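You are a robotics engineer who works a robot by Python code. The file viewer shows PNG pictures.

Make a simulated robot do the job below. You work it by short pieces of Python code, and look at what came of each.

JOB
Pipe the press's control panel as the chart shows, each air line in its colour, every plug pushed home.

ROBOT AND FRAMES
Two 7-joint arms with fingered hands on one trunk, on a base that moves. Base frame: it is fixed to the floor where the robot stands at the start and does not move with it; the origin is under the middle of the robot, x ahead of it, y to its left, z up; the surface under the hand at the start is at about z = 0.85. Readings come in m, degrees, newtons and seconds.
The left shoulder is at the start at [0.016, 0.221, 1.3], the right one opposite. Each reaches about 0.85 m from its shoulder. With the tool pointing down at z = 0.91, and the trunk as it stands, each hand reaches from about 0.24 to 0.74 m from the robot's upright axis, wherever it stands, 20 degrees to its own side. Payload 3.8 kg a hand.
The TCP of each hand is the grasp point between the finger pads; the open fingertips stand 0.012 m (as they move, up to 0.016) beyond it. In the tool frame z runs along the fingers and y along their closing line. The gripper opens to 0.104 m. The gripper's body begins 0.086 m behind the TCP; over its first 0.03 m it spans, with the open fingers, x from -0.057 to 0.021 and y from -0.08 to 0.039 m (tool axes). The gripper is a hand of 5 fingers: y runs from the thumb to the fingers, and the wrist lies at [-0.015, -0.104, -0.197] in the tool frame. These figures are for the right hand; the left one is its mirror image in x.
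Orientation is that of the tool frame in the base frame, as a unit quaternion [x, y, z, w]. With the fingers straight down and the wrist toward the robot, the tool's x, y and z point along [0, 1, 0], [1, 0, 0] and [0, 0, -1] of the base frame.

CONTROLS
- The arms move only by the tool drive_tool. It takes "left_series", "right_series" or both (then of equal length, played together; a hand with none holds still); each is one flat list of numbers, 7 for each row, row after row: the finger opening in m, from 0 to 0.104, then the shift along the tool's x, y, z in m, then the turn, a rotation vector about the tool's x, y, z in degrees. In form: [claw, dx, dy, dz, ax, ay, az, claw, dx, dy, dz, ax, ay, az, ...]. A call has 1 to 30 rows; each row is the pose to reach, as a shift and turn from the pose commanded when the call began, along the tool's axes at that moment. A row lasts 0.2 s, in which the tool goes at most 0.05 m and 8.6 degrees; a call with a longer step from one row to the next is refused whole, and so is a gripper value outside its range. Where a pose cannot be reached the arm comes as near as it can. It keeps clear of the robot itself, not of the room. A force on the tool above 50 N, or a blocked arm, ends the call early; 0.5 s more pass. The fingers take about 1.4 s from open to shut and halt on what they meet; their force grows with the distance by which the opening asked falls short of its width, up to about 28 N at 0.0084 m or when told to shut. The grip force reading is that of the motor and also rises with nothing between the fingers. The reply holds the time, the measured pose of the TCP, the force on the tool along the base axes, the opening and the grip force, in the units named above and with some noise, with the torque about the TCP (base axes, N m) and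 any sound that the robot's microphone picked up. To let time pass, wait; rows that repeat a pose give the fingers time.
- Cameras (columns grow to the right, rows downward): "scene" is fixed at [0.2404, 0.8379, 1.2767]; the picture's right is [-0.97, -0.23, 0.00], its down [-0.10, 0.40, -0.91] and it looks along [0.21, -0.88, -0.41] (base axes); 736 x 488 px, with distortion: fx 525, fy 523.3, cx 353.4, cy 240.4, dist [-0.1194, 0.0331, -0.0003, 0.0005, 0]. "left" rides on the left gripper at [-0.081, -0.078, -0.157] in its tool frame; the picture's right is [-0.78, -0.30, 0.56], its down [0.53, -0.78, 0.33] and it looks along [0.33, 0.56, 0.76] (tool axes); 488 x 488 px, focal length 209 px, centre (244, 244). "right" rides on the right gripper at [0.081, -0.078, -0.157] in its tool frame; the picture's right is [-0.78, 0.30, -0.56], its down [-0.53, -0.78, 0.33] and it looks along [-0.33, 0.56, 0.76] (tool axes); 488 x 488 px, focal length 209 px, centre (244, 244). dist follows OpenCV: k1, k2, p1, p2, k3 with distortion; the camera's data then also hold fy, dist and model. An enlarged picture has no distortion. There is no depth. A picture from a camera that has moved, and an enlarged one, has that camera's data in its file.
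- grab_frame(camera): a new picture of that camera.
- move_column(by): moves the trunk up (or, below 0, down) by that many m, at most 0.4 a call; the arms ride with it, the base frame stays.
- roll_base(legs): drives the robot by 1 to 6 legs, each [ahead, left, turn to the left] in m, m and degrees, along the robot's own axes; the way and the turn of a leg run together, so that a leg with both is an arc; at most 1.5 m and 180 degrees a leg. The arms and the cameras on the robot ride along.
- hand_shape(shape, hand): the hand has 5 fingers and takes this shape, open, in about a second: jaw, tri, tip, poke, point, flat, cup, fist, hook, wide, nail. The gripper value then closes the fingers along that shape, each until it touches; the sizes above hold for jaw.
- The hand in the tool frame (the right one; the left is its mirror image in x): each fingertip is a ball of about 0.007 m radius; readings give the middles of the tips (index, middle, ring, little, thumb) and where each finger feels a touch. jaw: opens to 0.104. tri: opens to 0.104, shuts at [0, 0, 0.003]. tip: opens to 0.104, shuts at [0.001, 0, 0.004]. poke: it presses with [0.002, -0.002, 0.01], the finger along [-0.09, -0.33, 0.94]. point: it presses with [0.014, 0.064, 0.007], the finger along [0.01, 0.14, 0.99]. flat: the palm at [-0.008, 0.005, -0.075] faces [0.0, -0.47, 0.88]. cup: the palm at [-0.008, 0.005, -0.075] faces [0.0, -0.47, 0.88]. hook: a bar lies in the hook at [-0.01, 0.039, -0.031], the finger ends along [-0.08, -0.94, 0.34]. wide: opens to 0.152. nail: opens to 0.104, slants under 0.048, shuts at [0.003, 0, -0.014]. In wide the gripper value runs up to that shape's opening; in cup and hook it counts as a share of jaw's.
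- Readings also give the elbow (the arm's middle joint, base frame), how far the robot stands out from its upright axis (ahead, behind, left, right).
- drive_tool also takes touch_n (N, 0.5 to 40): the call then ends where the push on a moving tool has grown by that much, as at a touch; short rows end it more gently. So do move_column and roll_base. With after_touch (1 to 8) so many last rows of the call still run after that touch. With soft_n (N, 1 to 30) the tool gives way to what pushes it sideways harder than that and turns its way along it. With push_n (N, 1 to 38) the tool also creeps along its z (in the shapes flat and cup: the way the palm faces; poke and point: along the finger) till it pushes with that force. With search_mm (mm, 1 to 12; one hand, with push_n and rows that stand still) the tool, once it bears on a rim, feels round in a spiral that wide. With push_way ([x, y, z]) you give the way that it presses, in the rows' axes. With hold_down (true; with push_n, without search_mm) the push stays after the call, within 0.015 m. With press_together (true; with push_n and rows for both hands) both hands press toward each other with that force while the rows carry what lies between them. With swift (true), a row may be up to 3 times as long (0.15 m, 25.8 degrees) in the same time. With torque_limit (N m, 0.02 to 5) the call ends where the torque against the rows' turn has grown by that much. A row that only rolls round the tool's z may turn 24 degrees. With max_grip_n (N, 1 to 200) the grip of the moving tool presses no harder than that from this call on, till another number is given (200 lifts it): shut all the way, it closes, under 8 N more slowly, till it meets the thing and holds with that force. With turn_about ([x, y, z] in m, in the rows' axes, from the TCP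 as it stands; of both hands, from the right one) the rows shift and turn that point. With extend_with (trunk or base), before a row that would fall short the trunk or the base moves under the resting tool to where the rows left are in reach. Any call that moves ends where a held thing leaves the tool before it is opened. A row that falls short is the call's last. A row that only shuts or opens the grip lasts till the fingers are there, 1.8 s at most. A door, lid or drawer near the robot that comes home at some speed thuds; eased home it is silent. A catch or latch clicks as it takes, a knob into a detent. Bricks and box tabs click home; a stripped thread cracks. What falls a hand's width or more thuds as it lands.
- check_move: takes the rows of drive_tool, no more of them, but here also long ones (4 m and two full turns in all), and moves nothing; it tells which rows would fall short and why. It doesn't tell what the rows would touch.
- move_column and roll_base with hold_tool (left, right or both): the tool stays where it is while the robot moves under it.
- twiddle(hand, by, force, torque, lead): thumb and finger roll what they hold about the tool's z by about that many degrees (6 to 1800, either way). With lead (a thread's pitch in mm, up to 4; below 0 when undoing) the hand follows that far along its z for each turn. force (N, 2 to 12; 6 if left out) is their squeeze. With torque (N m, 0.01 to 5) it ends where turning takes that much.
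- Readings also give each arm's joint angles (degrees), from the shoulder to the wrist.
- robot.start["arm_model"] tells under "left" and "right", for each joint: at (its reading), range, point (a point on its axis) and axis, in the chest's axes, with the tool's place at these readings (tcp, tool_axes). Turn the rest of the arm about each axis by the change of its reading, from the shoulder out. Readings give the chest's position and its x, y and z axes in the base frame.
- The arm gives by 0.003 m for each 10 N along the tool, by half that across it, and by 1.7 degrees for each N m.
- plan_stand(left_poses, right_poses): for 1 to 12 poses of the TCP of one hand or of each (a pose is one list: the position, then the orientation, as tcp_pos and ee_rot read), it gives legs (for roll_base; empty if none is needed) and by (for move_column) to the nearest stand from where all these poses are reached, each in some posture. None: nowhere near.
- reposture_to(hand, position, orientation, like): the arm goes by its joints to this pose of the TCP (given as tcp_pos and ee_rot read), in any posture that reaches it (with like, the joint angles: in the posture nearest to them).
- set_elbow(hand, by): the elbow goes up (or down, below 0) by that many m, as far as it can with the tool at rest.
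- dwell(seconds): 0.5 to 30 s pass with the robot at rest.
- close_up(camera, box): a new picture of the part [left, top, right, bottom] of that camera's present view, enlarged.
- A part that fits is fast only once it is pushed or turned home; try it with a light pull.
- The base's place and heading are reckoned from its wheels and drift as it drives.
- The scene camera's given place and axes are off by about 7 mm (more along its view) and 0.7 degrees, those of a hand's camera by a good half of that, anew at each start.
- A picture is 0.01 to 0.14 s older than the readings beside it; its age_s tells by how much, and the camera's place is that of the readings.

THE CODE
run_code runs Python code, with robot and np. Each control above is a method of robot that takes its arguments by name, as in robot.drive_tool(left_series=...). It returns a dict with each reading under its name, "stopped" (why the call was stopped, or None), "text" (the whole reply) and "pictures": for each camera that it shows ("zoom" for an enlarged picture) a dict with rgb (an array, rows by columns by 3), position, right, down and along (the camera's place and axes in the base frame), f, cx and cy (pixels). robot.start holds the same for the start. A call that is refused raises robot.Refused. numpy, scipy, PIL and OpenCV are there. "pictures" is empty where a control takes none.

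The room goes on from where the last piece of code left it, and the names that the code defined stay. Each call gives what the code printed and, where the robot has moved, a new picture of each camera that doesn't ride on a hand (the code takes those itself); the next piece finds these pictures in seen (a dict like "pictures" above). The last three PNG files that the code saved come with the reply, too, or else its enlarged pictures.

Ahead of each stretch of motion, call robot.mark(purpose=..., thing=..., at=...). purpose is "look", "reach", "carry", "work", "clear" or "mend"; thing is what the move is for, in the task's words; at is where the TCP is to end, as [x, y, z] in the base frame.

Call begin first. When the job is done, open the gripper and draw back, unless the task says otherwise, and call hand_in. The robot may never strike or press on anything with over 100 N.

Request:
begin()

```text
The code runs in /workdir/runs/start0.
t: 0.0
left_tcp_pos: [0.4629, -0.0158, 1.0684]
left_ee_rot: [0.707, 0.707, 0.0, 0.0]
left_force: [-0.6, 0.5, -0.3]
left_wrist_torque: [-0.01, 0.02, 0.03]
left_opening: 0.1037
left_finger_force: 0.0
left_shape: jaw
left_fingertips: [[-0.0056, 0.0584, 0.0025], [0.0108, 0.0593, 0.0038], [0.0277, 0.0604, 0.0], [0.0431, 0.0568, -0.0193], [0.0, -0.0589, 0.0019]]
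left_joint angles: [49.1, 14.5, -54.2, 109.2, 17.8, -103.2, 57.9]
left_elbow: [0.2433, 0.273, 1.1222]
right_tcp_pos: [0.3215, -0.4108, 1.1115]
right_ee_rot: [0.707, 0.707, 0.0, 0.0]
right_force: [0.3, 0.0, -0.1]
right_wrist_torque: [0.0, -0.02, 0.0]
right_opening: 0.1036
right_finger_force: 0.0
right_shape: jaw
right_fingertips: [[0.0059, 0.0582, 0.0026], [-0.0104, 0.0586, 0.004], [-0.0285, 0.0592, 0.0001], [-0.0429, 0.0568, -0.0195], [0.0003, -0.0588, 0.0018]]
right_joint angles: [-15.9, 38.9, 46.6, 136.3, 58.1, -97.6, 3.7]
right_elbow: [-0.0301, -0.421, 1.0896]
trunk travel left (down, up): [-0.371, 0.085]
robot x, y, heading: [-0.0009, 0.0017, 0.1]
stands out: [0.538, 0.318, 0.336, 0.488]
chest position: [-0.0231, 0.0004, 1.3002]
chest axes: [[0.9998, 0.0, -0.0208], [0.0, 1.0, 0.0001], [0.0208, -0.0001, 0.9998]]
at 0 s; pictures: scene
```

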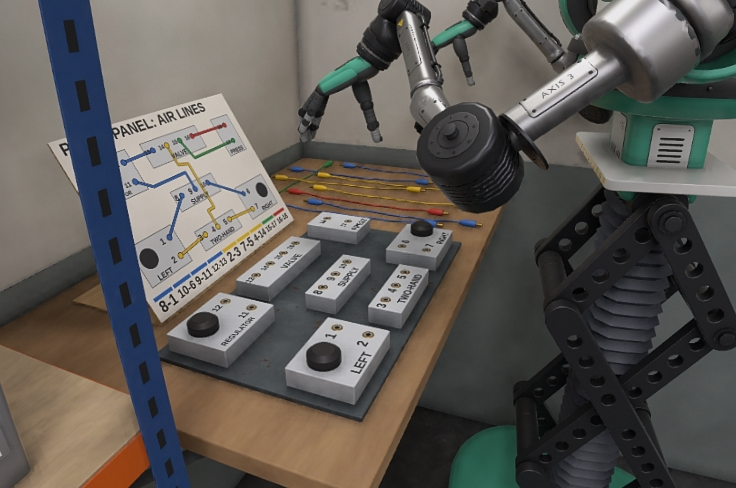

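```python
from PIL import Image
import json
def save(p,name):
    Image.fromarray(np.asarray(p['rgb']).astype(np.uint8)).save(name)
print(robot.start.keys())
print({k:(v if k!='rgb' else v.shape) for k,v in robot.start['pictures']['scene'].items()})
r=robot.close_up(camera='scene',box=[40,80,310,330]); p=list(r['pictures'].values())[0]; save(p,'chart.png'); print({k:(v if k!='rgb' else v.shape) for k,v in p.items()})
r=robot.grab_frame(camera='left'); L0=r['pictures']['left']; save(L0,'left.png')
r=robot.grab_frame(camera='right'); R0=r['pictures']['right']; save(R0,'right.png')
print(r['text'])
print(robot.start['arm_model'])
```

```text
dict_keys(['stopped', 'text', 't', 'left_tcp_pos', 'left_ee_rot', 'left_force', 'left_wrist_torque', 'left_opening', 'left_finger_force', 'left_shape', 'left_fingertips', 'left_joint angles', 'left_elbow', 'right_tcp_pos', 'right_ee_rot', 'right_force', 'right_wrist_torque', 'right_opening', 'right_finger_force', 'right_shape', 'right_fingertips', 'right_joint angles', 'right_elbow', 'trunk travel left (down, up)', 'robot x, y, heading', 'stands out', 'chest position', 'chest axes', 'pictures', 'arm_model'])
{'position': array([0.2404, 0.8379, 1.2767]), 'right': array([-0.9724, -0.2335,  0.    ]), 'down': array([-0.0968,  0.4032, -0.91  ]), 'along': array([ 0.2125, -0.8848, -0.4146]), 'f': 525.0, 'cx': 353.4, 'cy': 240.4, 'fy': 523.3, 'dist': array([-0.1194,  0.0331, -0.0003,  0.0005,  0.    ]), 'model': 'radial', 'age_s': 0.122, 'rgb': (488, 736, 3)}
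{'position': array([0.2404, 0.8379, 1.2767]), 'right': array([-0.9724, -0.2335,  0.    ]), 'down': array([-0.0968,  0.4032, -0.91  ]), 'along': array([ 0.2125, -0.8848, -0.4146]), 'f': 967.8, 'cx': 712.9, 'cy': 312.6, 'age_s': 0.122, 'rgb': (486, 736, 3)}
taken
{'left': {'at': [49.14, 14.47, -54.24, 109.17, 17.8, -103.24, 57.86], 'range': [[-66.0, 170.0], [-23.0, 147.0], [-147.0, 147.0], [2.0, 144.0], [-164.0, 164.0], [-115.0, 115.0], [-172.0, 172.0]], 'point': [[0.0398, 0.1522, 0.0002], [0.0398, 0.2212, 0.0002], [0.104, 0.2431, -0.0553], [0.2696, 0.2709, -0.1756], [0.3231, 0.1838, -0.1377], [0.3822, 0.0, -0.0262], [0.4163, 0.0, -0.0694]], 'axis': [[0.0, -1.0, 0.0001], [0.6541, 0.0001, 0.7564], [-0.7324, -0.2498, 0.6334], [-0.4203, -0.5659, -0.7093], [-0.2653, 0.8242, -0.5003], [-0.6655, -0.5321, -0.5235], [-0.6183, 0.0001, 0.7859]], 'slides': [False, False, False, False, False, False, False], 'tcp': [0.4908, -0.0151, -0.2212], 'tool_axes': [[-0.0001, 1.0, -0.0001], [0.9998, 0.0001, 0.0209], [0.0209, -0.0001, -0.9998]]}, 'right': {'at': [-15.87, 38.86, 46.63, 136.34, 58.08, -97.58, 3.65], 'range': [[-66.0, 170.0], [-23.0, 147.0], [-147.0, 147.0], [2.0, 144.0], [-164.0, 164.0], [-115.0, 115.0], [-172.0, 172.0]], 'point': [[0.0398, -0.152, 0.0003], [0.0398, -0.221, 0.0003], [0.0212, -0.2759, -0.0653], [0.0009, -0.421, -0.211], [0.0864, -0.4393, -0.1459], [0.2416, -0.4252, 0.0136], [0.2756, -0.4252, -0.0296]], 'axis': [[0.0, -1.0, 0.0001], [-0.9619, 0.0, 0.2734], [-0.2129, -0.6275, -0.749], [-0.5815, -0.5346, 0.6132], [0.6961, 0.0632, 0.7152], [0.05, -0.998, 0.0395], [0.6182, -0.0001, -0.786]], 'slides': [False, False, False, False, False, False, False], 'tcp': [0.3501, -0.4102, -0.1814], 'tool_axes': [[0.0001, 1.0, -0.0001], [0.9998, -0.0001, 0.0207], [0.0207, -0.0001, -0.9998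]]}}
at 0 s; pictures: chart.png, left.png, right.png
```

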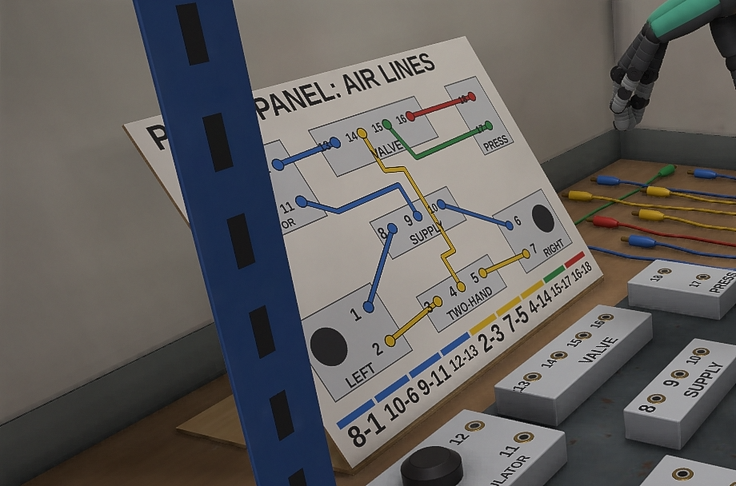

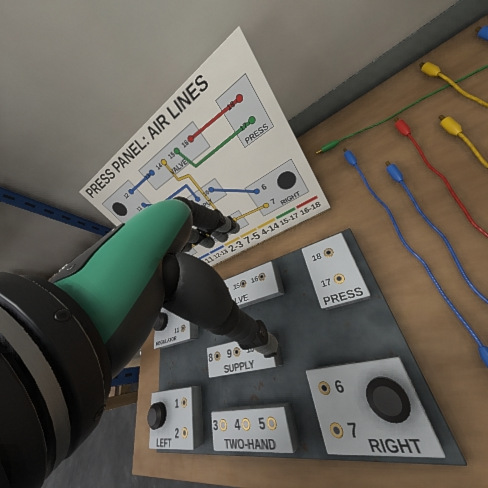

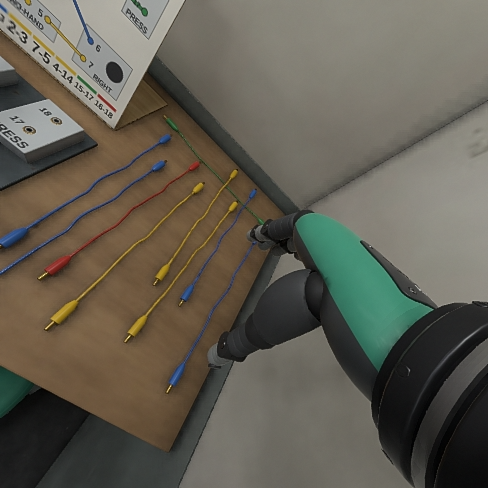

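```python
def zoom(cam,box,name=None):
    r=robot.close_up(camera=cam,box=box); p=list(r['pictures'].values())[0]
    if name: save(p,name)
    return p
S0=robot.start['pictures']['scene']
Z1=zoom('scene',[260,140,500,250],'z1.png')
Z2=zoom('scene',[150,200,470,420],'z2.png')
Z3=zoom('right',[0,100,300,400],'z3.png')
for P in (L0,R0,Z3): print({k:(v if k!='rgb' else v.shape) for k,v in P.items()})
```

```text
{'position': array([ 0.3833, -0.0973,  1.2265]), 'right': array([-0.2983, -0.7758, -0.556 ]), 'down': array([-0.7761,  0.5363, -0.3318]), 'along': array([ 0.5556,  0.3326, -0.7621]), 'f': 208.7, 'cx': 244.0, 'cy': 244.0, 'age_s': 0.119, 'rgb': (488, 488, 3)}
{'position': array([ 0.2447, -0.3293,  1.2692]), 'right': array([ 0.2973, -0.7761,  0.556 ]), 'down': array([-0.7776, -0.5348, -0.3307]), 'along': array([ 0.5541, -0.334 , -0.7625]), 'f': 208.7, 'cx': 244.0, 'cy': 244.0, 'age_s': 0.11, 'rgb': (488, 488, 3)}
{'position': array([ 0.2447, -0.3293,  1.2692]), 'right': array([ 0.2973, -0.7761,  0.556 ]), 'down': array([-0.7776, -0.5348, -0.3307]), 'along': array([ 0.5541, -0.334 , -0.7625]), 'f': 339.5, 'cx': 396.9, 'cy': 234.2, 'age_s': 0.11, 'rgb': (488, 488, 3)}
at 0 s; pictures: z1.png, z2.png, z3.png
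```

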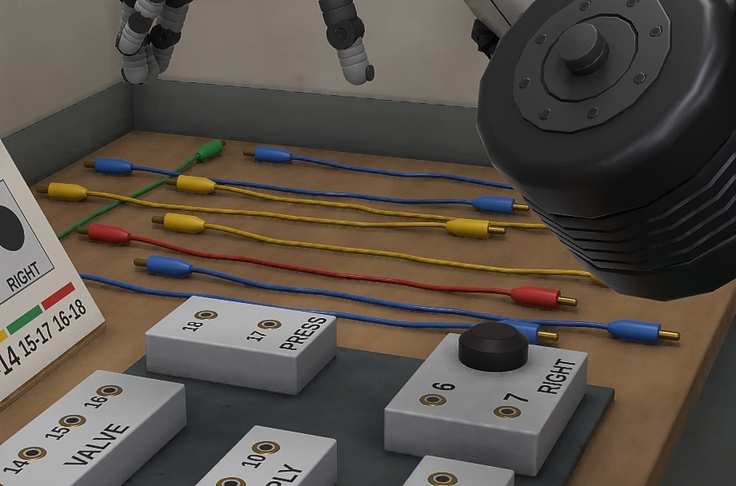

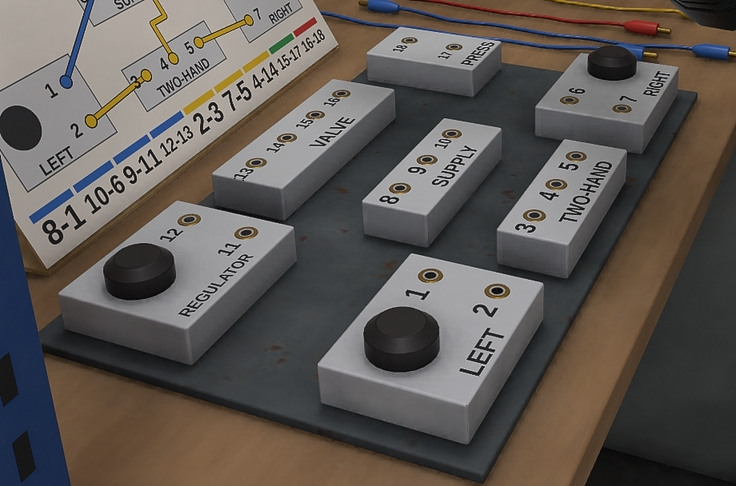

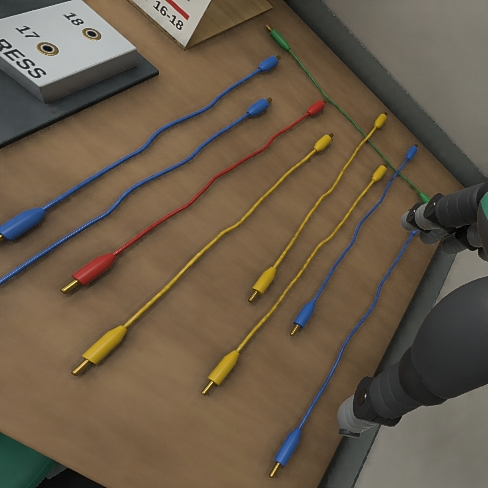

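```python
import cv2
from scipy.spatial.transform import Rotation as Rot
def proj(P,X):
    X=np.asarray(X,float); d=X-np.asarray(P['position'])
    x=d@np.asarray(P['right']); y=d@np.asarray(P['down']); z=d@np.asarray(P['along'])
    x=x/z;y=y/z
    if 'dist' in P and P['dist'] is not None:
        k1,k2,p1,p2,k3=P['dist']; r2=x*x+y*y; k=1+k1*r2+k2*r2**2+k3*r2**3
        x,y=x*k+2*p1*x*y+p2*(r2+2*x*x), y*k+p1*(r2+2*y*y)+2*p2*x*y
    return np.stack([P['f']*x+P['cx'],P.get('fy',P['f'])*y+P['cy']],-1)
def ray(P,uv):
    x=(uv[0]-P['cx'])/P['f']; y=(uv[1]-P['cy'])/P.get('fy',P['f'])
    if 'dist' in P and P['dist'] is not None:
        x,y=cv2.undistortPoints(np.array([[[x,y]]]),np.eye(3),np.array(P['dist']))[0,0]
    d=x*np.asarray(P['right'])+y*np.asarray(P['down'])+np.asarray(P['along'])
    return np.asarray(P['position']),d/np.linalg.norm(d)
def onz(P,uv,z):
    o,d=ray(P,uv); return o+d*(z-o[2])/d[2]
def tri(obs):
    A=np.zeros((3,3));b=np.zeros(3);rs=[]
    for P,uv in obs:
        o,d=ray(P,uv);M=np.eye(3)-np.outer(d,d);A+=M;b+=M@o;rs.append((o,M))
    X=np.linalg.solve(A,b)
    return X,[float(np.linalg.norm(M@(X-o))) for o,M in rs]
def ortho(P,z,x0,x1,y0,y1,res=0.001,grid=0.05):
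    xs=np.arange(x1,x0,-res); ys=np.arange(y1,y0,-res)
    X,Y=np.meshgrid(xs,ys,indexing='ij')
    uv=proj(P,np.stack([X,Y,np.full_like(X,z)],-1)).astype(np.float32)
    im=cv2.remap(np.asarray(P['rgb']).astype(np.uint8),uv[...,0],uv[...,1],cv2.INTER_CUBIC)
    im=np.ascontiguousarray(im)
    if grid:
        for gx in np.arange(np.ceil(x0/grid)*grid,x1,grid):
            r=int(round((x1-gx)/res)); cv2.line(im,(0,r),(8,r),(255,255,255),1); cv2.putText(im,'%.2f'%gx,(10,r+4),0,0.35,(255,255,255),1)
        for gy in np.arange(np.ceil(y0/grid)*grid,y1,grid):
            c=int(round((y1-gy)/res)); cv2.line(im,(c,0),(c,8),(255,255,255),1); cv2.putText(im,'%.2f'%gy,(c-15,20),0,0.35,(255,255,255),1)
    return im
ZL1=zoom('left',[130,220,470,488],'zl1.png')
ZL2=zoom('left',[290,0,488,200],'zl2.png')
Image.fromarray(ortho(Z3,0.856,0.2,0.85,-0.7,-0.05,0.0008)).save('o1.png')
```

```text
at 0 s; pictures: zl1.png, zl2.png, o1.png
```

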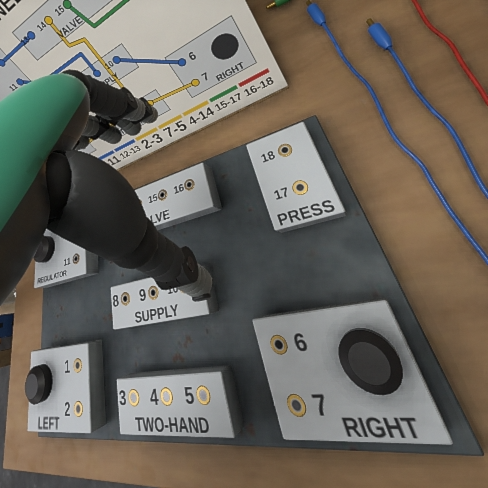

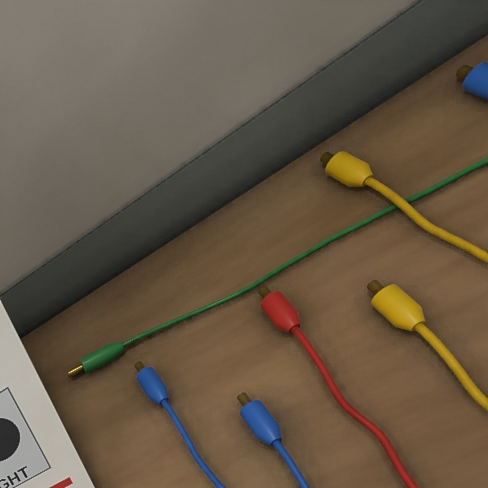

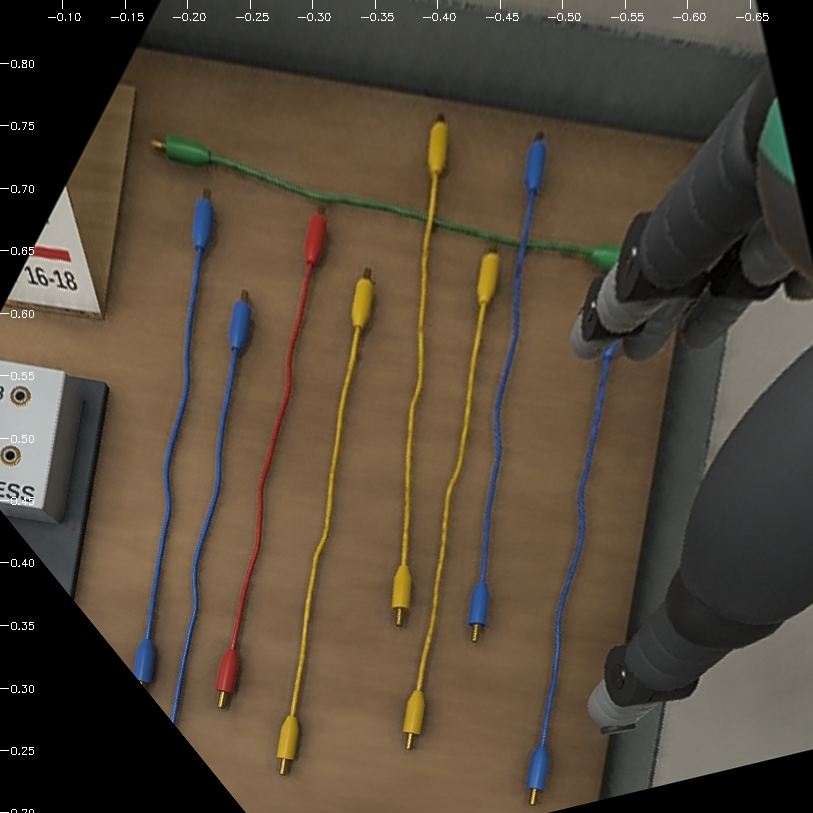

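```python
z2={1:(430,275),2:(498,291),3:(534,215),4:(555,184),5:(576,156),6:(570,100),7:(622,109),8:(401,188),9:(427,159),10:(452,134),11:(246,233),12:(189,219),13:(256,163),14:(286,138),15:(314,115),16:(341,94),17:(454,47),18:(408,40)}
zl={1:(78,365),2:(79,409),3:(134,398),4:(167,397),5:(204,395),6:(279,344),7:(296,405),8:(125,299),9:(153,293),11:(76,258),15:(162,194),16:(189,185),17:(300,187),18:(285,150)}
for k in z2:
    if k in zl:
        X,e=tri([(Z2,z2[k]),(ZL1,zl[k])]); print(k,X.round(4),np.round(e,4))
print('17',tri([(Z3,(47,49)),(ZL1,zl[17])]),tri([(Z3,(47,49)),(Z2,z2[17])]))
print('18',tri([(Z3,(92,33)),(ZL1,zl[18])]),tri([(Z3,(92,33)),(Z2,z2[18])]))
print('corner',tri([(Z1,(133,84)),(R0,(301,209))]))
Z4=zoom('right',[20,240,140,360],'z4.png')
Z5=zoom('scene',[395,185,495,250],'z5.png')
Z6=zoom('scene',[300,305,400,371],'z6.png')
```

```text
1 [0.4002 0.2814 0.8884] [0.0038 0.0038]
2 [0.3561 0.289  0.8884] [0.0038 0.0038]
3 [0.3501 0.1988 0.8891] [0.0031 0.0031]
4 [0.3427 0.1541 0.8891] [0.0026 0.0026]
5 [0.3349 0.1094 0.8891] [0.003 0.003]
6 [0.354  0.015  0.8895] [0.0032 0.0032]
7 [0.3108 0.0233 0.8897] [0.0032 0.0032]
8 [0.4481 0.1818 0.8884] [0.0038 0.0038]
9 [0.4408 0.1373 0.8889] [0.0031 0.0031]
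11 [0.5318 0.2586 0.8871] [0.0046 0.0046]
15 [0.5494 0.0821 0.8873] [0.0034 0.0034]
16 [0.5408 0.0401 0.8874] [0.0028 0.0028]
17 [ 0.4731 -0.0763  0.8888] [0.0024 0.0024]
18 [ 0.5179 -0.084   0.8883] [0.0015 0.0015]
17 (array([ 0.4754278 , -0.07387562,  0.87816282]), [0.0033186028584974926, 0.0033186028584975507]) (array([ 0.46940982, -0.07778395,  0.88669287]), [0.0019238115794933009, 0.0019238115794935682])
18 (array([ 0.51976572, -0.08239099,  0.88125974]), [0.002644380793730363, 0.002644380793730284]) (array([ 0.51521173, -0.0846055 ,  0.88658688]), [0.0016558665256337503, 0.0016558665256339866])
corner (array([ 0.74990075, -0.63163851,  0.89817286]), [0.0038248745017520117, 0.0038248745017519297])
at 0 s; pictures: z4.png, z5.png, z6.png
```

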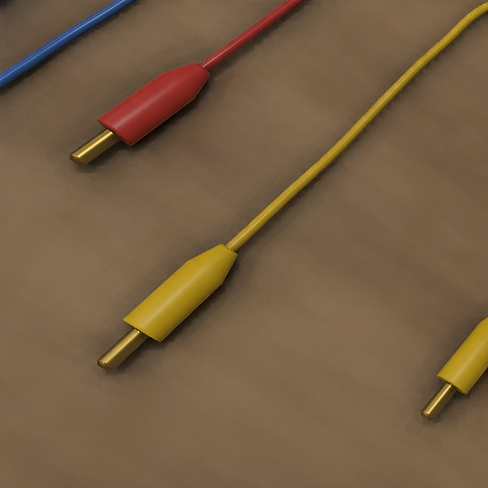

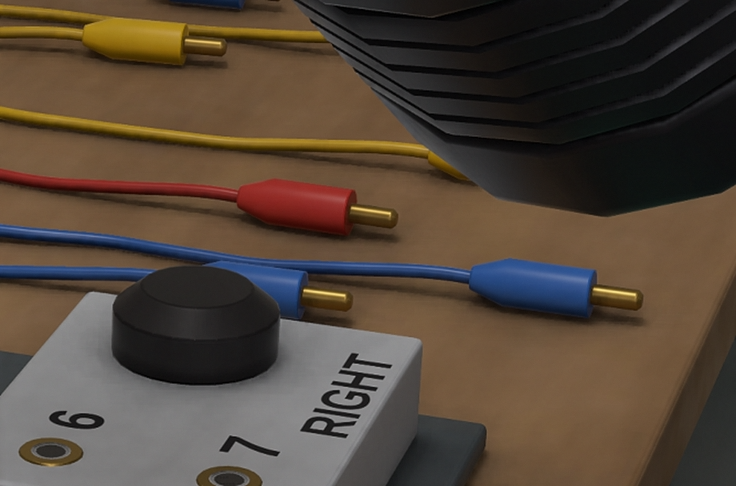

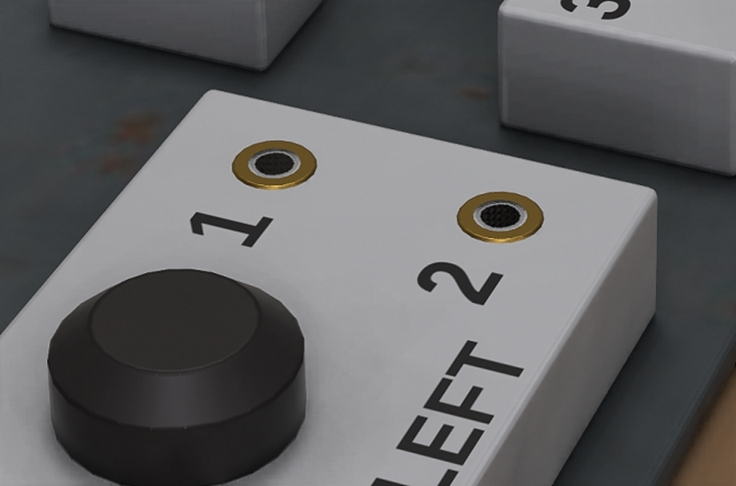

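```python
a=ortho(R0,0.898,-0.1,0.9,-0.9,0.0,0.0015,0.1)
b=ortho(S0,0.898,-0.1,0.9,-0.9,0.0,0.0015,0.1)
Image.fromarray(np.hstack([a,b])).save('o2.png')
a=ortho(L0,0.888,0.15,0.85,-0.3,0.6,0.0012,0.1)
b=ortho(S0,0.888,0.15,0.85,-0.3,0.6,0.0012,0.1)
Image.fromarray(np.hstack([a,b])).save('o3.png')
Z7=zoom('scene',[280,0,520,160],'z7.png')
```

```text
at 0 s; pictures: o2.png, o3.png, z7.png
```

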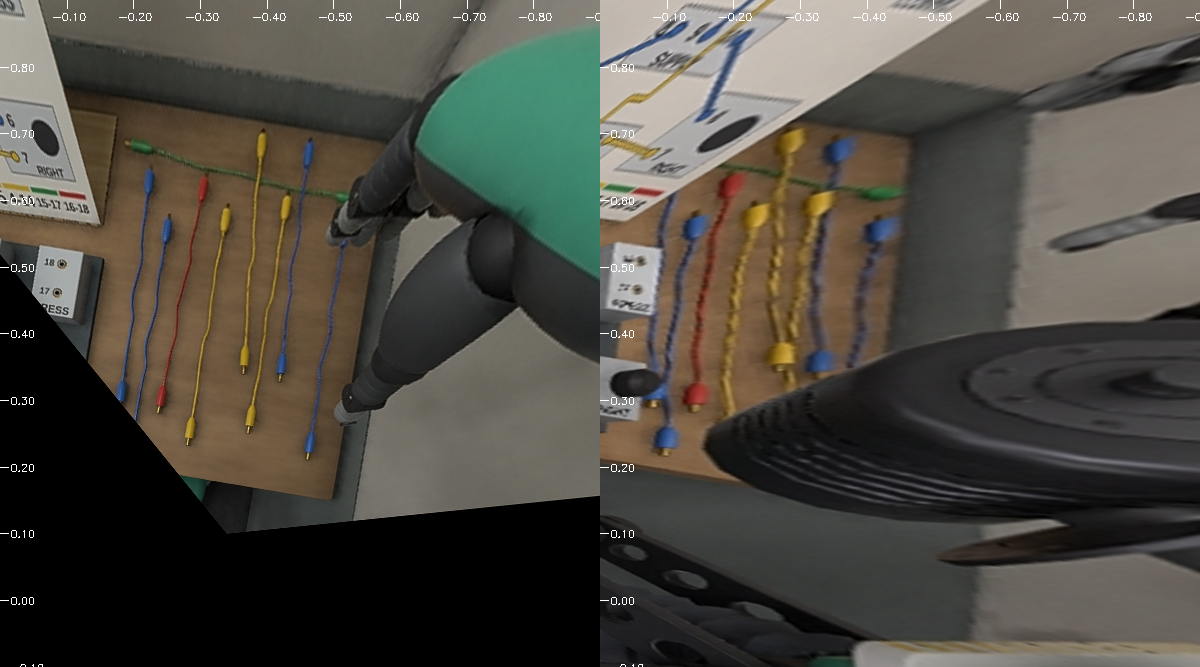

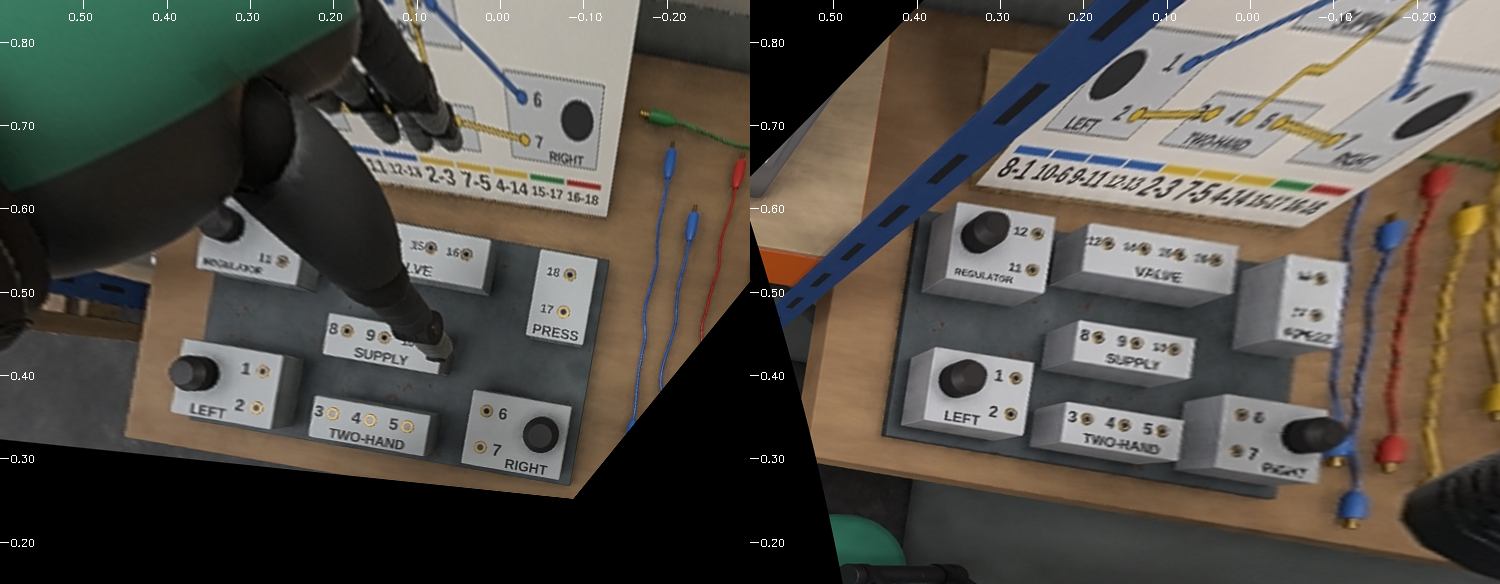

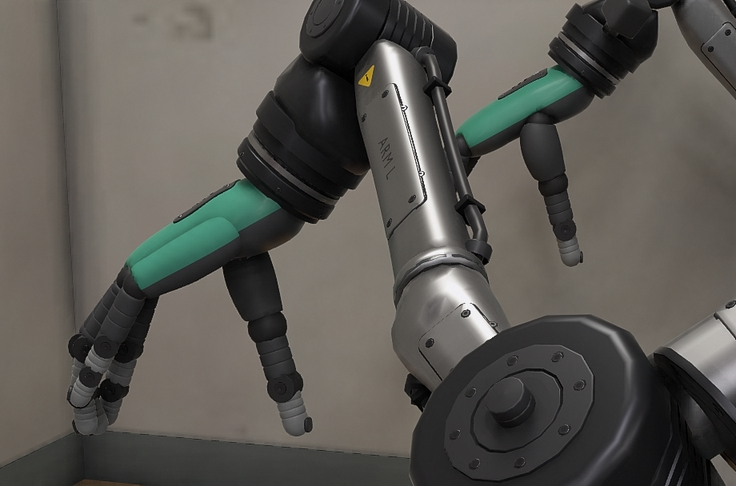

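```python
from scipy.optimize import least_squares
np.set_printoptions(precision=4,suppress=True,linewidth=160)
AM=robot.start['arm_model']
ST=dict(robot.start)
def chest(st=None):
    st=st or ST
    return np.array(st['chest position']),np.array(st['chest axes']).T
def rotm(a,t):
    a=np.asarray(a,float);a=a/np.linalg.norm(a);K=np.array([[0,-a[2],a[1]],[a[2],0,-a[0]],[-a[1],a[0],0]])
    return np.eye(3)+np.sin(t)*K+(1-np.cos(t))*K@K
def fk(h,q,ch=None):
    m=AM[h];cp,cR=ch if ch is not None else chest()
    R=cR.copy();t=cp.copy();pts=[]
    for i in range(7):
        p=np.array(m['point'][i]);pts.append(R@p+t)
        Ri=rotm(m['axis'][i],np.radians(q[i]-m['at'][i]))
        t=t+R@(p-Ri@p);R=R@Ri
    return R@np.array(m['tcp'])+t,R@np.array(m['tool_axes']).T,np.array(pts)
for h in ('left','right'):
    p,R,pts=fk(h,ST[h+'_joint angles']);print(p,ST[h+'_tcp_pos']);print(pts)
print(proj(Z7,R0['position']),proj(Z7,L0['position']))
r=robot.check_move(right_series=[0.05,0.05,0.1,0.1,0,0,0]);print(r)
```

```text
[ 0.4631 -0.0146  1.0688] [0.4629, -0.0158, 1.0684]
[[0.0167 0.1526 1.2996]
 [0.0167 0.2216 1.2996]
 [0.0797 0.2435 1.2427]
 [0.2427 0.2715 1.1189]
 [0.297  0.1844 1.1557]
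 [0.3585 0.0007 1.266 ]
 [0.3917 0.0006 1.2221]]
[ 0.3231 -0.4098  1.1112] [0.3215, -0.4108, 1.1115]
[[ 0.0167 -0.1516  1.2997]
 [ 0.0167 -0.2206  1.2997]
 [-0.0033 -0.2755  1.2345]
 [-0.0266 -0.4207  1.0893]
 [ 0.0603 -0.439   1.1525]
 [ 0.2189 -0.4249  1.3086]
 [ 0.252  -0.4248  1.2646]]
[619.1067  43.1135] [364.6943 125.9354]
{'stopped': None, 'text': 'every row is in reach\nright fingertips at the last pose, as now bent (base frame): [[0.48, -0.354, 1.009], [0.481, -0.371, 1.008], [0.481, -0.388, 1.012], [0.479, -0.403, 1.031], [0.363, -0.36, 1.01]]', 'every row is in reach': '', 'right fingertips at the last pose, as now bent (base frame)': [[0.48, -0.354, 1.009], [0.481, -0.371, 1.008], [0.481, -0.388, 1.012], [0.479, -0.403, 1.031], [0.363, -0.36, 1.01]], 'pictures': {}}
at 0 s; pictures: scene
```

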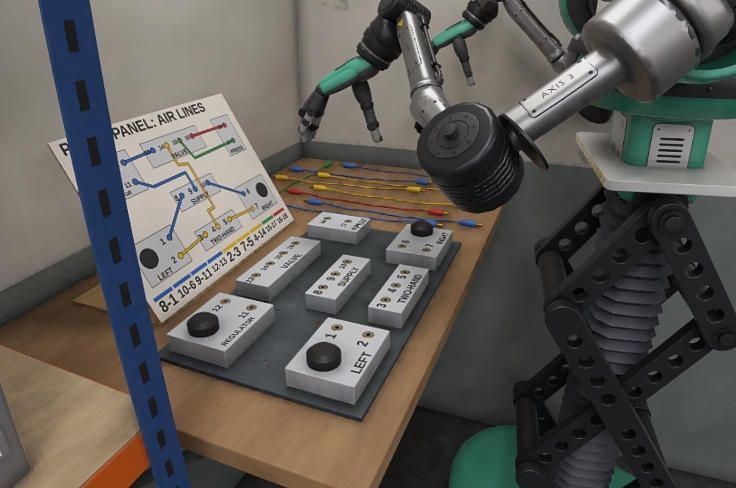

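```python
def unit(v): v=np.asarray(v,float);return v/np.linalg.norm(v)
# plugs from ortho picture o1 (col,row): pin tip, rear end
px={'B1n':((142,697),(148,640)),'B1f':((207,189),(201,252)),'B2f':((246,291),(237,349)),'Rn':((221,708),(232,650)),'Rf':((322,205),(312,265)),
'Y1n':((283,773),(293,716)),'Y1f':((368,269),(359,327)),'Y2n':((398,626),(405,566)),'Y2f':((441,115),(435,177)),'Y3n':((409,749),(418,690)),'Y3f':((493,247),(485,303)),
'B3n':((474,641),(483,583)),'B3f':((540,132),(532,194)),'B4n':((533,804),(543,746)),'Gl':((152,144),(211,158))}
PL={}
for k,(a,b) in px.items():
    A=np.array([0.85-a[1]*0.0008,-0.05-a[0]*0.0008,0.8575]);B=np.array([0.85-b[1]*0.0008,-0.05-b[0]*0.0008,0.8575])
    d=unit(A-B);PL[k]=(B+d*0.021,d)
PL['B2n']=(np.array([0.25,-0.185,0.8575]),unit([-1,0.17,0]))
PL['B4f']=(np.array([0.59,-0.54,0.8575]),unit([1,-0.17,0]))
PL['Gr']=(np.array([0.645,-0.545,0.8575]),unit([-0.12,-1,0]))
def Rpick(d,tilt,side):
    # fingers point down and along the pin; side=+1: tool y = up x d
    t=np.radians(tilt);z=np.array([0,0,-1.])*np.cos(t)+d*np.sin(t);y=side*np.cross([0,0,1.],d);return np.stack([np.cross(y,z),y,z],1)
def wall(p): return (p[1]+0.53+0.16*(p[0]-0.12))/1.013
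def ik(h,p,R,q0,ch=None,w=None):
    lo=np.array(AM[h]['range'])[:,0]+2;hi=np.array(AM[h]['range'])[:,1]-2
    def f(q):
        pp,RR,pts=fk(h,q,ch)
        return np.r_[(pp-p)*1000,Rot.from_matrix(RR@R.T).as_rotvec()*300,(q-q0)*0.002]
    s=least_squares(f,np.clip(q0,lo+.1,hi-.1),bounds=(lo,hi),max_nfev=60)
    return s.x,np.linalg.norm(s.fun[:6])
def iks(h,p,R,ch=None,n=8):
    out=[];rng=np.random.default_rng(0);sg=1 if h=='right' else -1
    for i in range(n):
        q0=np.array([rng.uniform(-20,70),rng.uniform(0,60),sg*rng.uniform(-60,70),rng.uniform(40,120),rng.uniform(-120,120),rng.uniform(-100,100),rng.uniform(-120,120)])
        q,e=ik(h,p,R,q0,ch)
        if e<1: out.append(q)
    return out
import time;t0=time.time()
for k,(c,d) in PL.items():
    for side in (1,-1):
        R=Rpick(d,42,side);W=c+R@np.array([-0.015,-0.104,-0.197])
        sol=iks('right',c,R,n=5)
        s=sorted([(round(wall(fk('right',q)[2][3])-0.07,3),q.round(0).tolist()) for q in sol],reverse=True)
        print(k,c.round(3),'thumbL' if R[1,1]<0 else 'thumbR','pin on','index' if (R.T@d)[0]>0 else 'little','wristwall %.3f'%(wall(W)-0.05),len(sol),s[:1])
print(time.time()-t0)
```

```text
B1n [ 0.317 -0.166  0.858] thumbL pin on little wristwall 0.451 2 [(np.float64(0.182), [68.0, 21.0, -106.0, 72.0, -92.0, 113.0, -42.0])]
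B1n [ 0.317 -0.166  0.858] thumbR pin on index wristwall 0.244 4 [(np.float64(0.347), [84.0, -21.0, 137.0, 73.0, -96.0, -94.0, -122.0])]
B1f [ 0.669 -0.213  0.858] thumbR pin on little wristwall 0.238 5 [(np.float64(0.244), [42.0, -0.0, 24.0, 41.0, 37.0, -59.0, -135.0])]
B1f [ 0.669 -0.213  0.858] thumbL pin on index wristwall 0.445 4 [(np.float64(0.327), [46.0, -16.0, 17.0, 28.0, -82.0, -56.0, 145.0])]
B2f [ 0.592 -0.243  0.858] thumbR pin on little wristwall 0.203 4 [(np.float64(0.249), [23.0, -4.0, 24.0, 73.0, 37.0, -68.0, -127.0])]
B2f [ 0.592 -0.243  0.858] thumbL pin on index wristwall 0.411 4 [(np.float64(0.337), [22.0, -21.0, 12.0, 66.0, -74.0, -59.0, 129.0])]
Rn [ 0.309 -0.232  0.858] thumbL pin on little wristwall 0.375 2 [(np.float64(0.124), [66.0, 33.0, -102.0, 77.0, -95.0, 113.0, -43.0])]
Rn [ 0.309 -0.232  0.858] thumbR pin on index wristwall 0.166 4 [(np.float64(0.338), [69.0, -21.0, 112.0, 73.0, -78.0, -110.0, -125.0])]
Rf [ 0.659 -0.303  0.858] thumbR pin on little wristwall 0.156 5 [(np.float64(0.218), [45.0, 4.0, 38.0, 39.0, 32.0, -63.0, -141.0])]
Rf [ 0.659 -0.303  0.858] thumbL pin on index wristwall 0.364 4 [(np.float64(0.315), [43.0, -16.0, 31.0, 40.0, -87.0, -50.0, 135.0])]
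Y1n [ 0.257 -0.281  0.858] thumbL pin on little wristwall 0.320 2 [(np.float64(0.062), [62.0, 46.0, -101.0, 92.0, -100.0, 112.0, -41.0])]
Y1n [ 0.257 -0.281  0.858] thumbR pin on index wristwall 0.111 4 [(np.float64(0.328), [65.0, -19.0, 109.0, 81.0, -79.0, -113.0, -137.0])]
Y1f [ 0.609 -0.34   0.858] thumbR pin on little wristwall 0.110 4 [(np.float64(0.197), [32.0, 7.0, 31.0, 56.0, 42.0, -71.0, -137.0])]
Y1f [ 0.609 -0.34   0.858] thumbL pin on index wristwall 0.318 4 [(np.float64(0.311), [28.0, -16.0, 24.0, 64.0, -71.0, -50.0, 120.0])]
Y2n [ 0.376 -0.372  0.858] thumbL pin on little wristwall 0.256 5 [(np.float64(0.321), [43.0, -19.0, 52.0, 58.0, -93.0, -99.0, 55.0])]
Y2n [ 0.376 -0.372  0.858] thumbR pin on index wristwall 0.049 0 []
Y2f [ 0.729 -0.4    0.858] thumbR pin on little wristwall 0.063 0 []
Y2f [ 0.729 -0.4    0.858] thumbL pin on index wristwall 0.269 0 []
Y3n [ 0.277 -0.381  0.858] thumbL pin on little wristwall 0.227 5 [(np.float64(0.324), [20.0, -21.0, 37.0, 86.0, -80.0, -104.0, 45.0])]
Y3n [ 0.277 -0.381  0.858] thumbR pin on index wristwall 0.019 4 [(np.float64(0.224), [67.0, 2.0, 114.0, 59.0, -89.0, -112.0, -135.0])]
Y3f [ 0.628 -0.441  0.858] thumbR pin on little wristwall 0.012 0 []
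Y3f [ 0.628 -0.441  0.858] thumbL pin on index wristwall 0.220 3 [(np.float64(0.288), [40.0, -12.0, 49.0, 53.0, -78.0, -35.0, 110.0])]
B3n [ 0.363 -0.433  0.858] thumbL pin on little wristwall 0.188 5 [(np.float64(0.298), [47.0, -14.0, 63.0, 57.0, -99.0, -93.0, 52.0])]
B3n [ 0.363 -0.433  0.858] thumbR pin on index wristwall -0.019 0 []
B3f [ 0.716 -0.478  0.858] thumbR pin on little wristwall -0.012 0 []
B3f [ 0.716 -0.478  0.858] thumbL pin on index wristwall 0.195 0 []
B4n [ 0.233 -0.481  0.858] thumbL pin on little wristwall 0.119 5 [(np.float64(0.322), [31.0, -21.0, 63.0, 88.0, -90.0, -84.0, 35.0])]
B4n [ 0.233 -0.481  0.858] thumbR pin on index wristwall -0.089 4 [(np.float64(0.13), [62.0, 20.0, 116.0, 43.0, -92.0, -113.0, -137.0])]
Gl [ 0.728 -0.198  0.858] thumbR pin on little wristwall 0.245 0 []
Gl [ 0.728 -0.198  0.858] thumbL pin on index wristwall 0.239 0 []
B2n [ 0.25  -0.185  0.858] thumbL pin on little wristwall 0.414 2 [(np.float64(0.124), [64.0, 33.0, -104.0, 90.0, -92.0, 112.0, -30.0])]
B2n [ 0.25  -0.185  0.858] thumbR pin on index wristwall 0.206 4 [(np.float64(0.349), [88.0, -21.0, 142.0, 91.0, -97.0, -89.0, -134.0])]
B4f [ 0.59  -0.54   0.858] thumbR pin on little wristwall -0.088 0 []
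B4f [ 0.59  -0.54   0.858] thumbL pin on index wristwall 0.120 3 [(np.float64(0.253), [41.0, -5.0, 58.0, 55.0, -66.0, -29.0, 92.0])]
Gr [ 0.645 -0.545  0.858] thumbL pin on little wristwall 0.135 0 []
Gr [ 0.645 -0.545  0.858] thumbR pin on index wristwall 0.165 0 []
30.357353448867798
at 0 s; pictures: none, as the robot has not moved
```

```python
def upd(r):
    for k,v in r.items():
        if k not in('pictures',): ST[k]=v
    return r
robot.mark(purpose='reach',thing='plug of an air line',at=list(map(float,ST['right_tcp_pos'])))
r=upd(robot.hand_shape(shape='tip',hand='right'));print(r['text'])
Z8=zoom('scene',[400,0,520,100],'z8.png')
r=robot.grab_frame(camera='right');save(r['pictures']['right'],'right.png')
for uv in [(60,10),(120,300),(160,480)]:
    o,d=ray(S0,uv);print(d/np.linalg.norm(d[:2]))
for uv in [(5,195),(75,220),(120,376)]:
    o,d=ray(L0,uv);print(o,d/np.linalg.norm(d[:2]))
```

```text
t: 0.9
left_tcp_pos: [0.4629, -0.0157, 1.0684]
left_ee_rot: [0.707, 0.707, 0.0, 0.0]
left_force: [-0.3, 0.4, -1.4]
left_wrist_torque: [-0.03, 0.01, 0.04]
left_opening: 0.1037
left_finger_force: 0.1
left_shape: jaw
left_fingertips: [[-0.0056, 0.0584, 0.0025], [0.0108, 0.0593, 0.0038], [0.0277, 0.0604, 0.0], [0.0431, 0.0568, -0.0193], [0.0, -0.0589, 0.0019]]
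left_joint angles: [49.1, 14.5, -54.2, 109.2, 17.8, -103.2, 57.9]
left_elbow: [0.2433, 0.273, 1.1222]
right_tcp_pos: [0.3214, -0.4108, 1.1116]
right_ee_rot: [0.707, 0.707, 0.0, 0.0]
right_force: [0.6, 0.1, 0.0]
right_wrist_torque: [0.03, 0.02, 0.01]
right_opening: 0.1031
right_finger_force: 0.0
right_shape: tip
right_fingertips: [[0.001, 0.0575, 0.0034], [-0.0081, -0.0036, -0.0424], [-0.0245, -0.0076, -0.0501], [-0.0371, -0.0092, -0.0565], [0.0003, -0.0588, 0.0018]]
right_joint angles: [-15.9, 38.8, 46.6, 136.4, 58.1, -97.6, 3.7]
right_elbow: [-0.0301, -0.421, 1.0896]
trunk travel left (down, up): [-0.371, 0.085]
robot x, y, heading: [-0.0009, 0.0017, 0.1]
stands out: [0.538, 0.318, 0.336, 0.488]
chest position: [-0.0232, 0.0004, 1.3002]
chest axes: [[0.9998, 0.0, -0.0208], [0.0, 1.0, 0.0001], [0.0208, -0.0001, 0.9998]]
[ 0.6661 -0.7458  0.0083]
[ 0.6615 -0.75   -0.5344]
[ 0.6674 -0.7447 -1.0495]
[ 0.3833 -0.0973  1.2265] [ 0.702   0.7122 -0.0309]
[ 0.3833 -0.0973  1.2265] [ 0.702   0.7121 -0.2168]
[ 0.3833 -0.0973  1.2265] [ 0.2089  0.9779 -0.5539]
at 1 s; pictures: scene, z8.png, right.png
```

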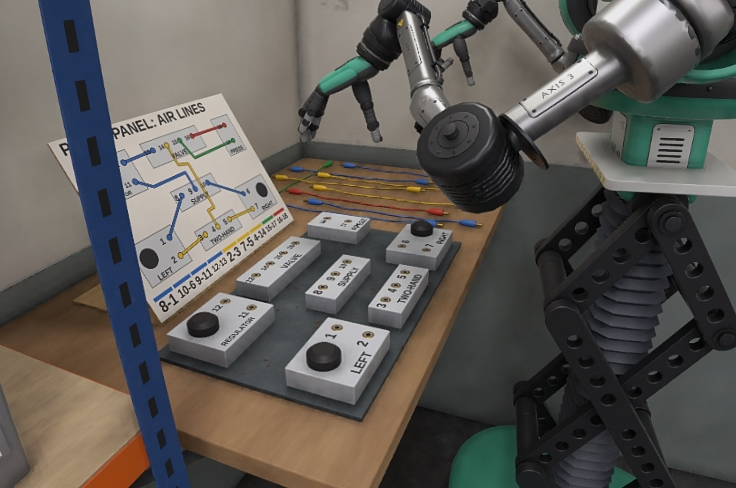

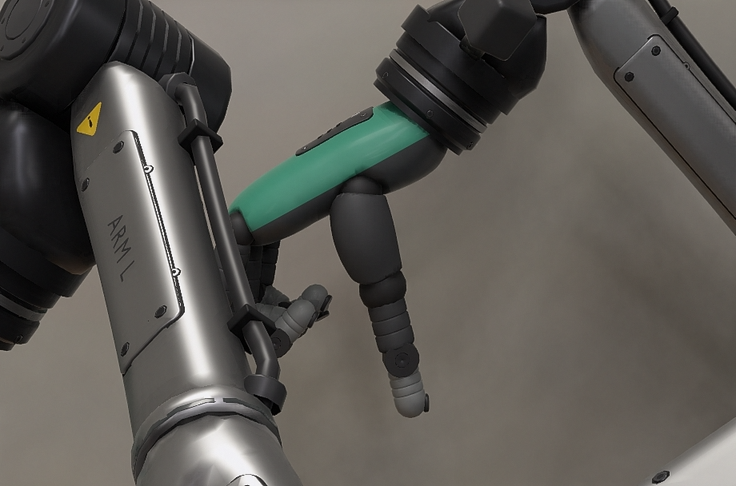

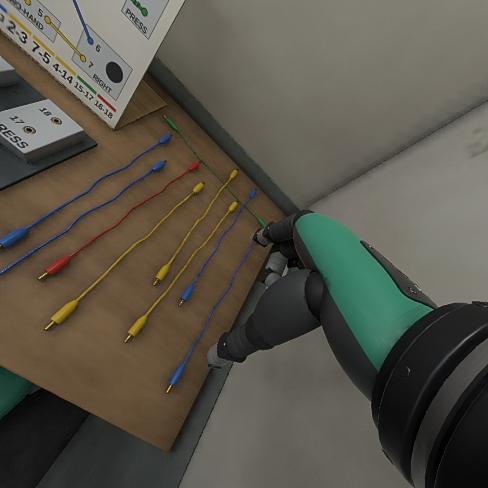

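```python
def pose(h,st=None):
    st=st or ST
    return np.array(st[h+'_tcp_pos']),Rot.from_quat(st[h+'_ee_rot']).as_matrix()
robot.mark(purpose='reach',thing='plug of an air line',at=list(map(float,ST['left_tcp_pos'])))
r=upd(robot.hand_shape(shape='tip',hand='left'))
Z9=zoom('scene',[275,55,405,150])
def draw_tool(P,h,name,extra=[]):
    im=np.ascontiguousarray(np.asarray(P['rgb']).astype(np.uint8)).copy();p,R=pose(h)
    for t in list(ST[h+'_fingertips'])+list(extra):
        uv=proj(P,p+R@np.array(t));cv2.circle(im,tuple(int(round(a)) for a in uv),3,(255,0,0),-1)
    Image.fromarray(im).save(name)
draw_tool(Z9,'left','z9.png')
Z10=zoom('right',[190,190,360,380]);draw_tool(Z10,'right','z10.png')
Z11=zoom('left',[130,180,310,380]);draw_tool(Z11,'left','z11.png')
print(ST['left_fingertips'],Z9['f'])
```

```text
[[-0.001, 0.0581, 0.0032], [0.0095, -0.0027, -0.043], [0.0248, -0.0081, -0.0507], [0.0374, -0.0087, -0.0561], [0.0, -0.0589, 0.0019]] 2597.4
at 2 s; pictures: scene, z9.png, z10.png, z11.png
```

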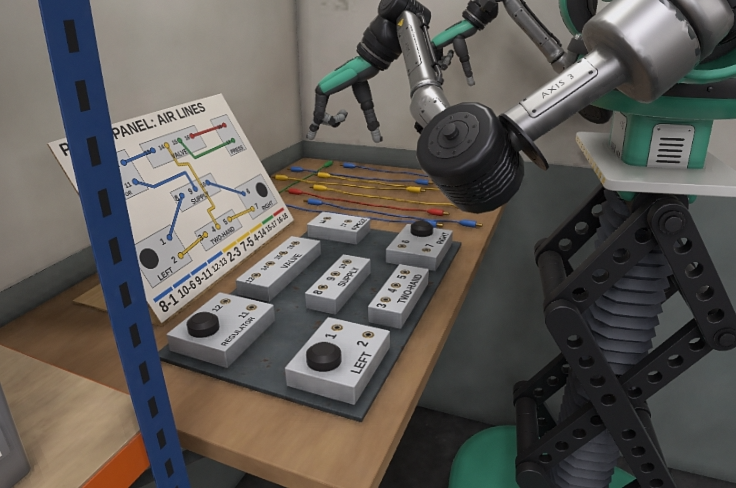

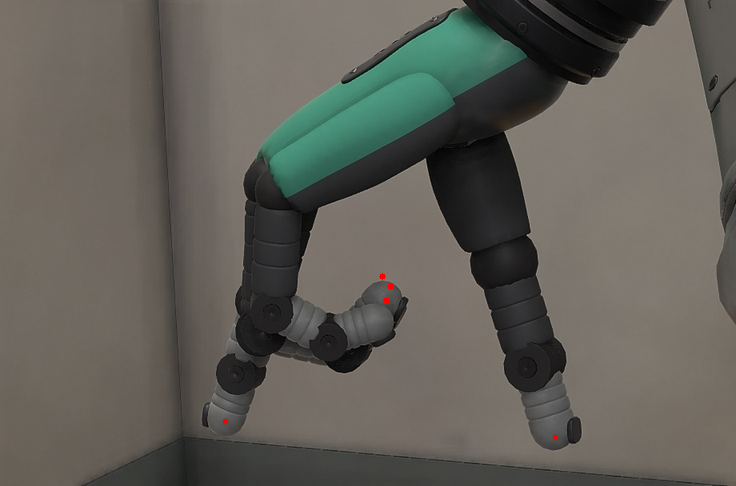

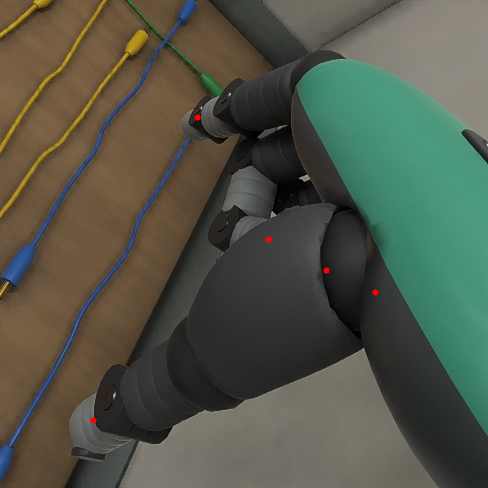

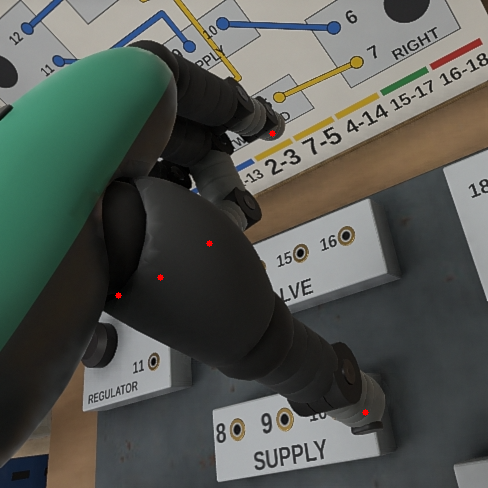

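```python
r=robot.close_up(camera='scene',box=[275,55,405,150]);Z9=r['pictures']['zoom'];print(r.keys(),Z9['age_s'])
draw_tool(Z9,'left','z9.png')
p,R=pose('left')
def onplane(P,uv,p0,n):
    o,d=ray(P,uv);return o+d*((p0-o)@n)/(d@n)
for nm,uv,x in [('lPIP',(270,312),0.043),('lDIP',(328,341),0.04),('ltip',(375,320),0.037),('mPIP',(258,332),0.011),('mDIP',(345,350),0.01),('iDIP',(238,375),-0.001),('itip',(226,418),-0.001),('th',(550,430),0)]:
    print(nm,R.T@(onplane(Z9,uv,p+R[:,0]*x,R[:,0])-p))
```

```text
dict_keys(['stopped', 'text', '4.95 times; it has an f, cx and cy of its own', 'pictures']) 0.129
lPIP [ 0.043   0.0273 -0.0441]
lDIP [ 0.04    0.0089 -0.0351]
ltip [ 0.037  -0.0061 -0.042 ]
mPIP [ 0.011   0.0416 -0.0308]
mDIP [ 0.01    0.0116 -0.026 ]
iDIP [-0.001   0.053  -0.0132]
itip [-0.001   0.0579  0.002 ]
th [-0.     -0.057  -0.0004]
at 2 s; pictures: z9.png
```

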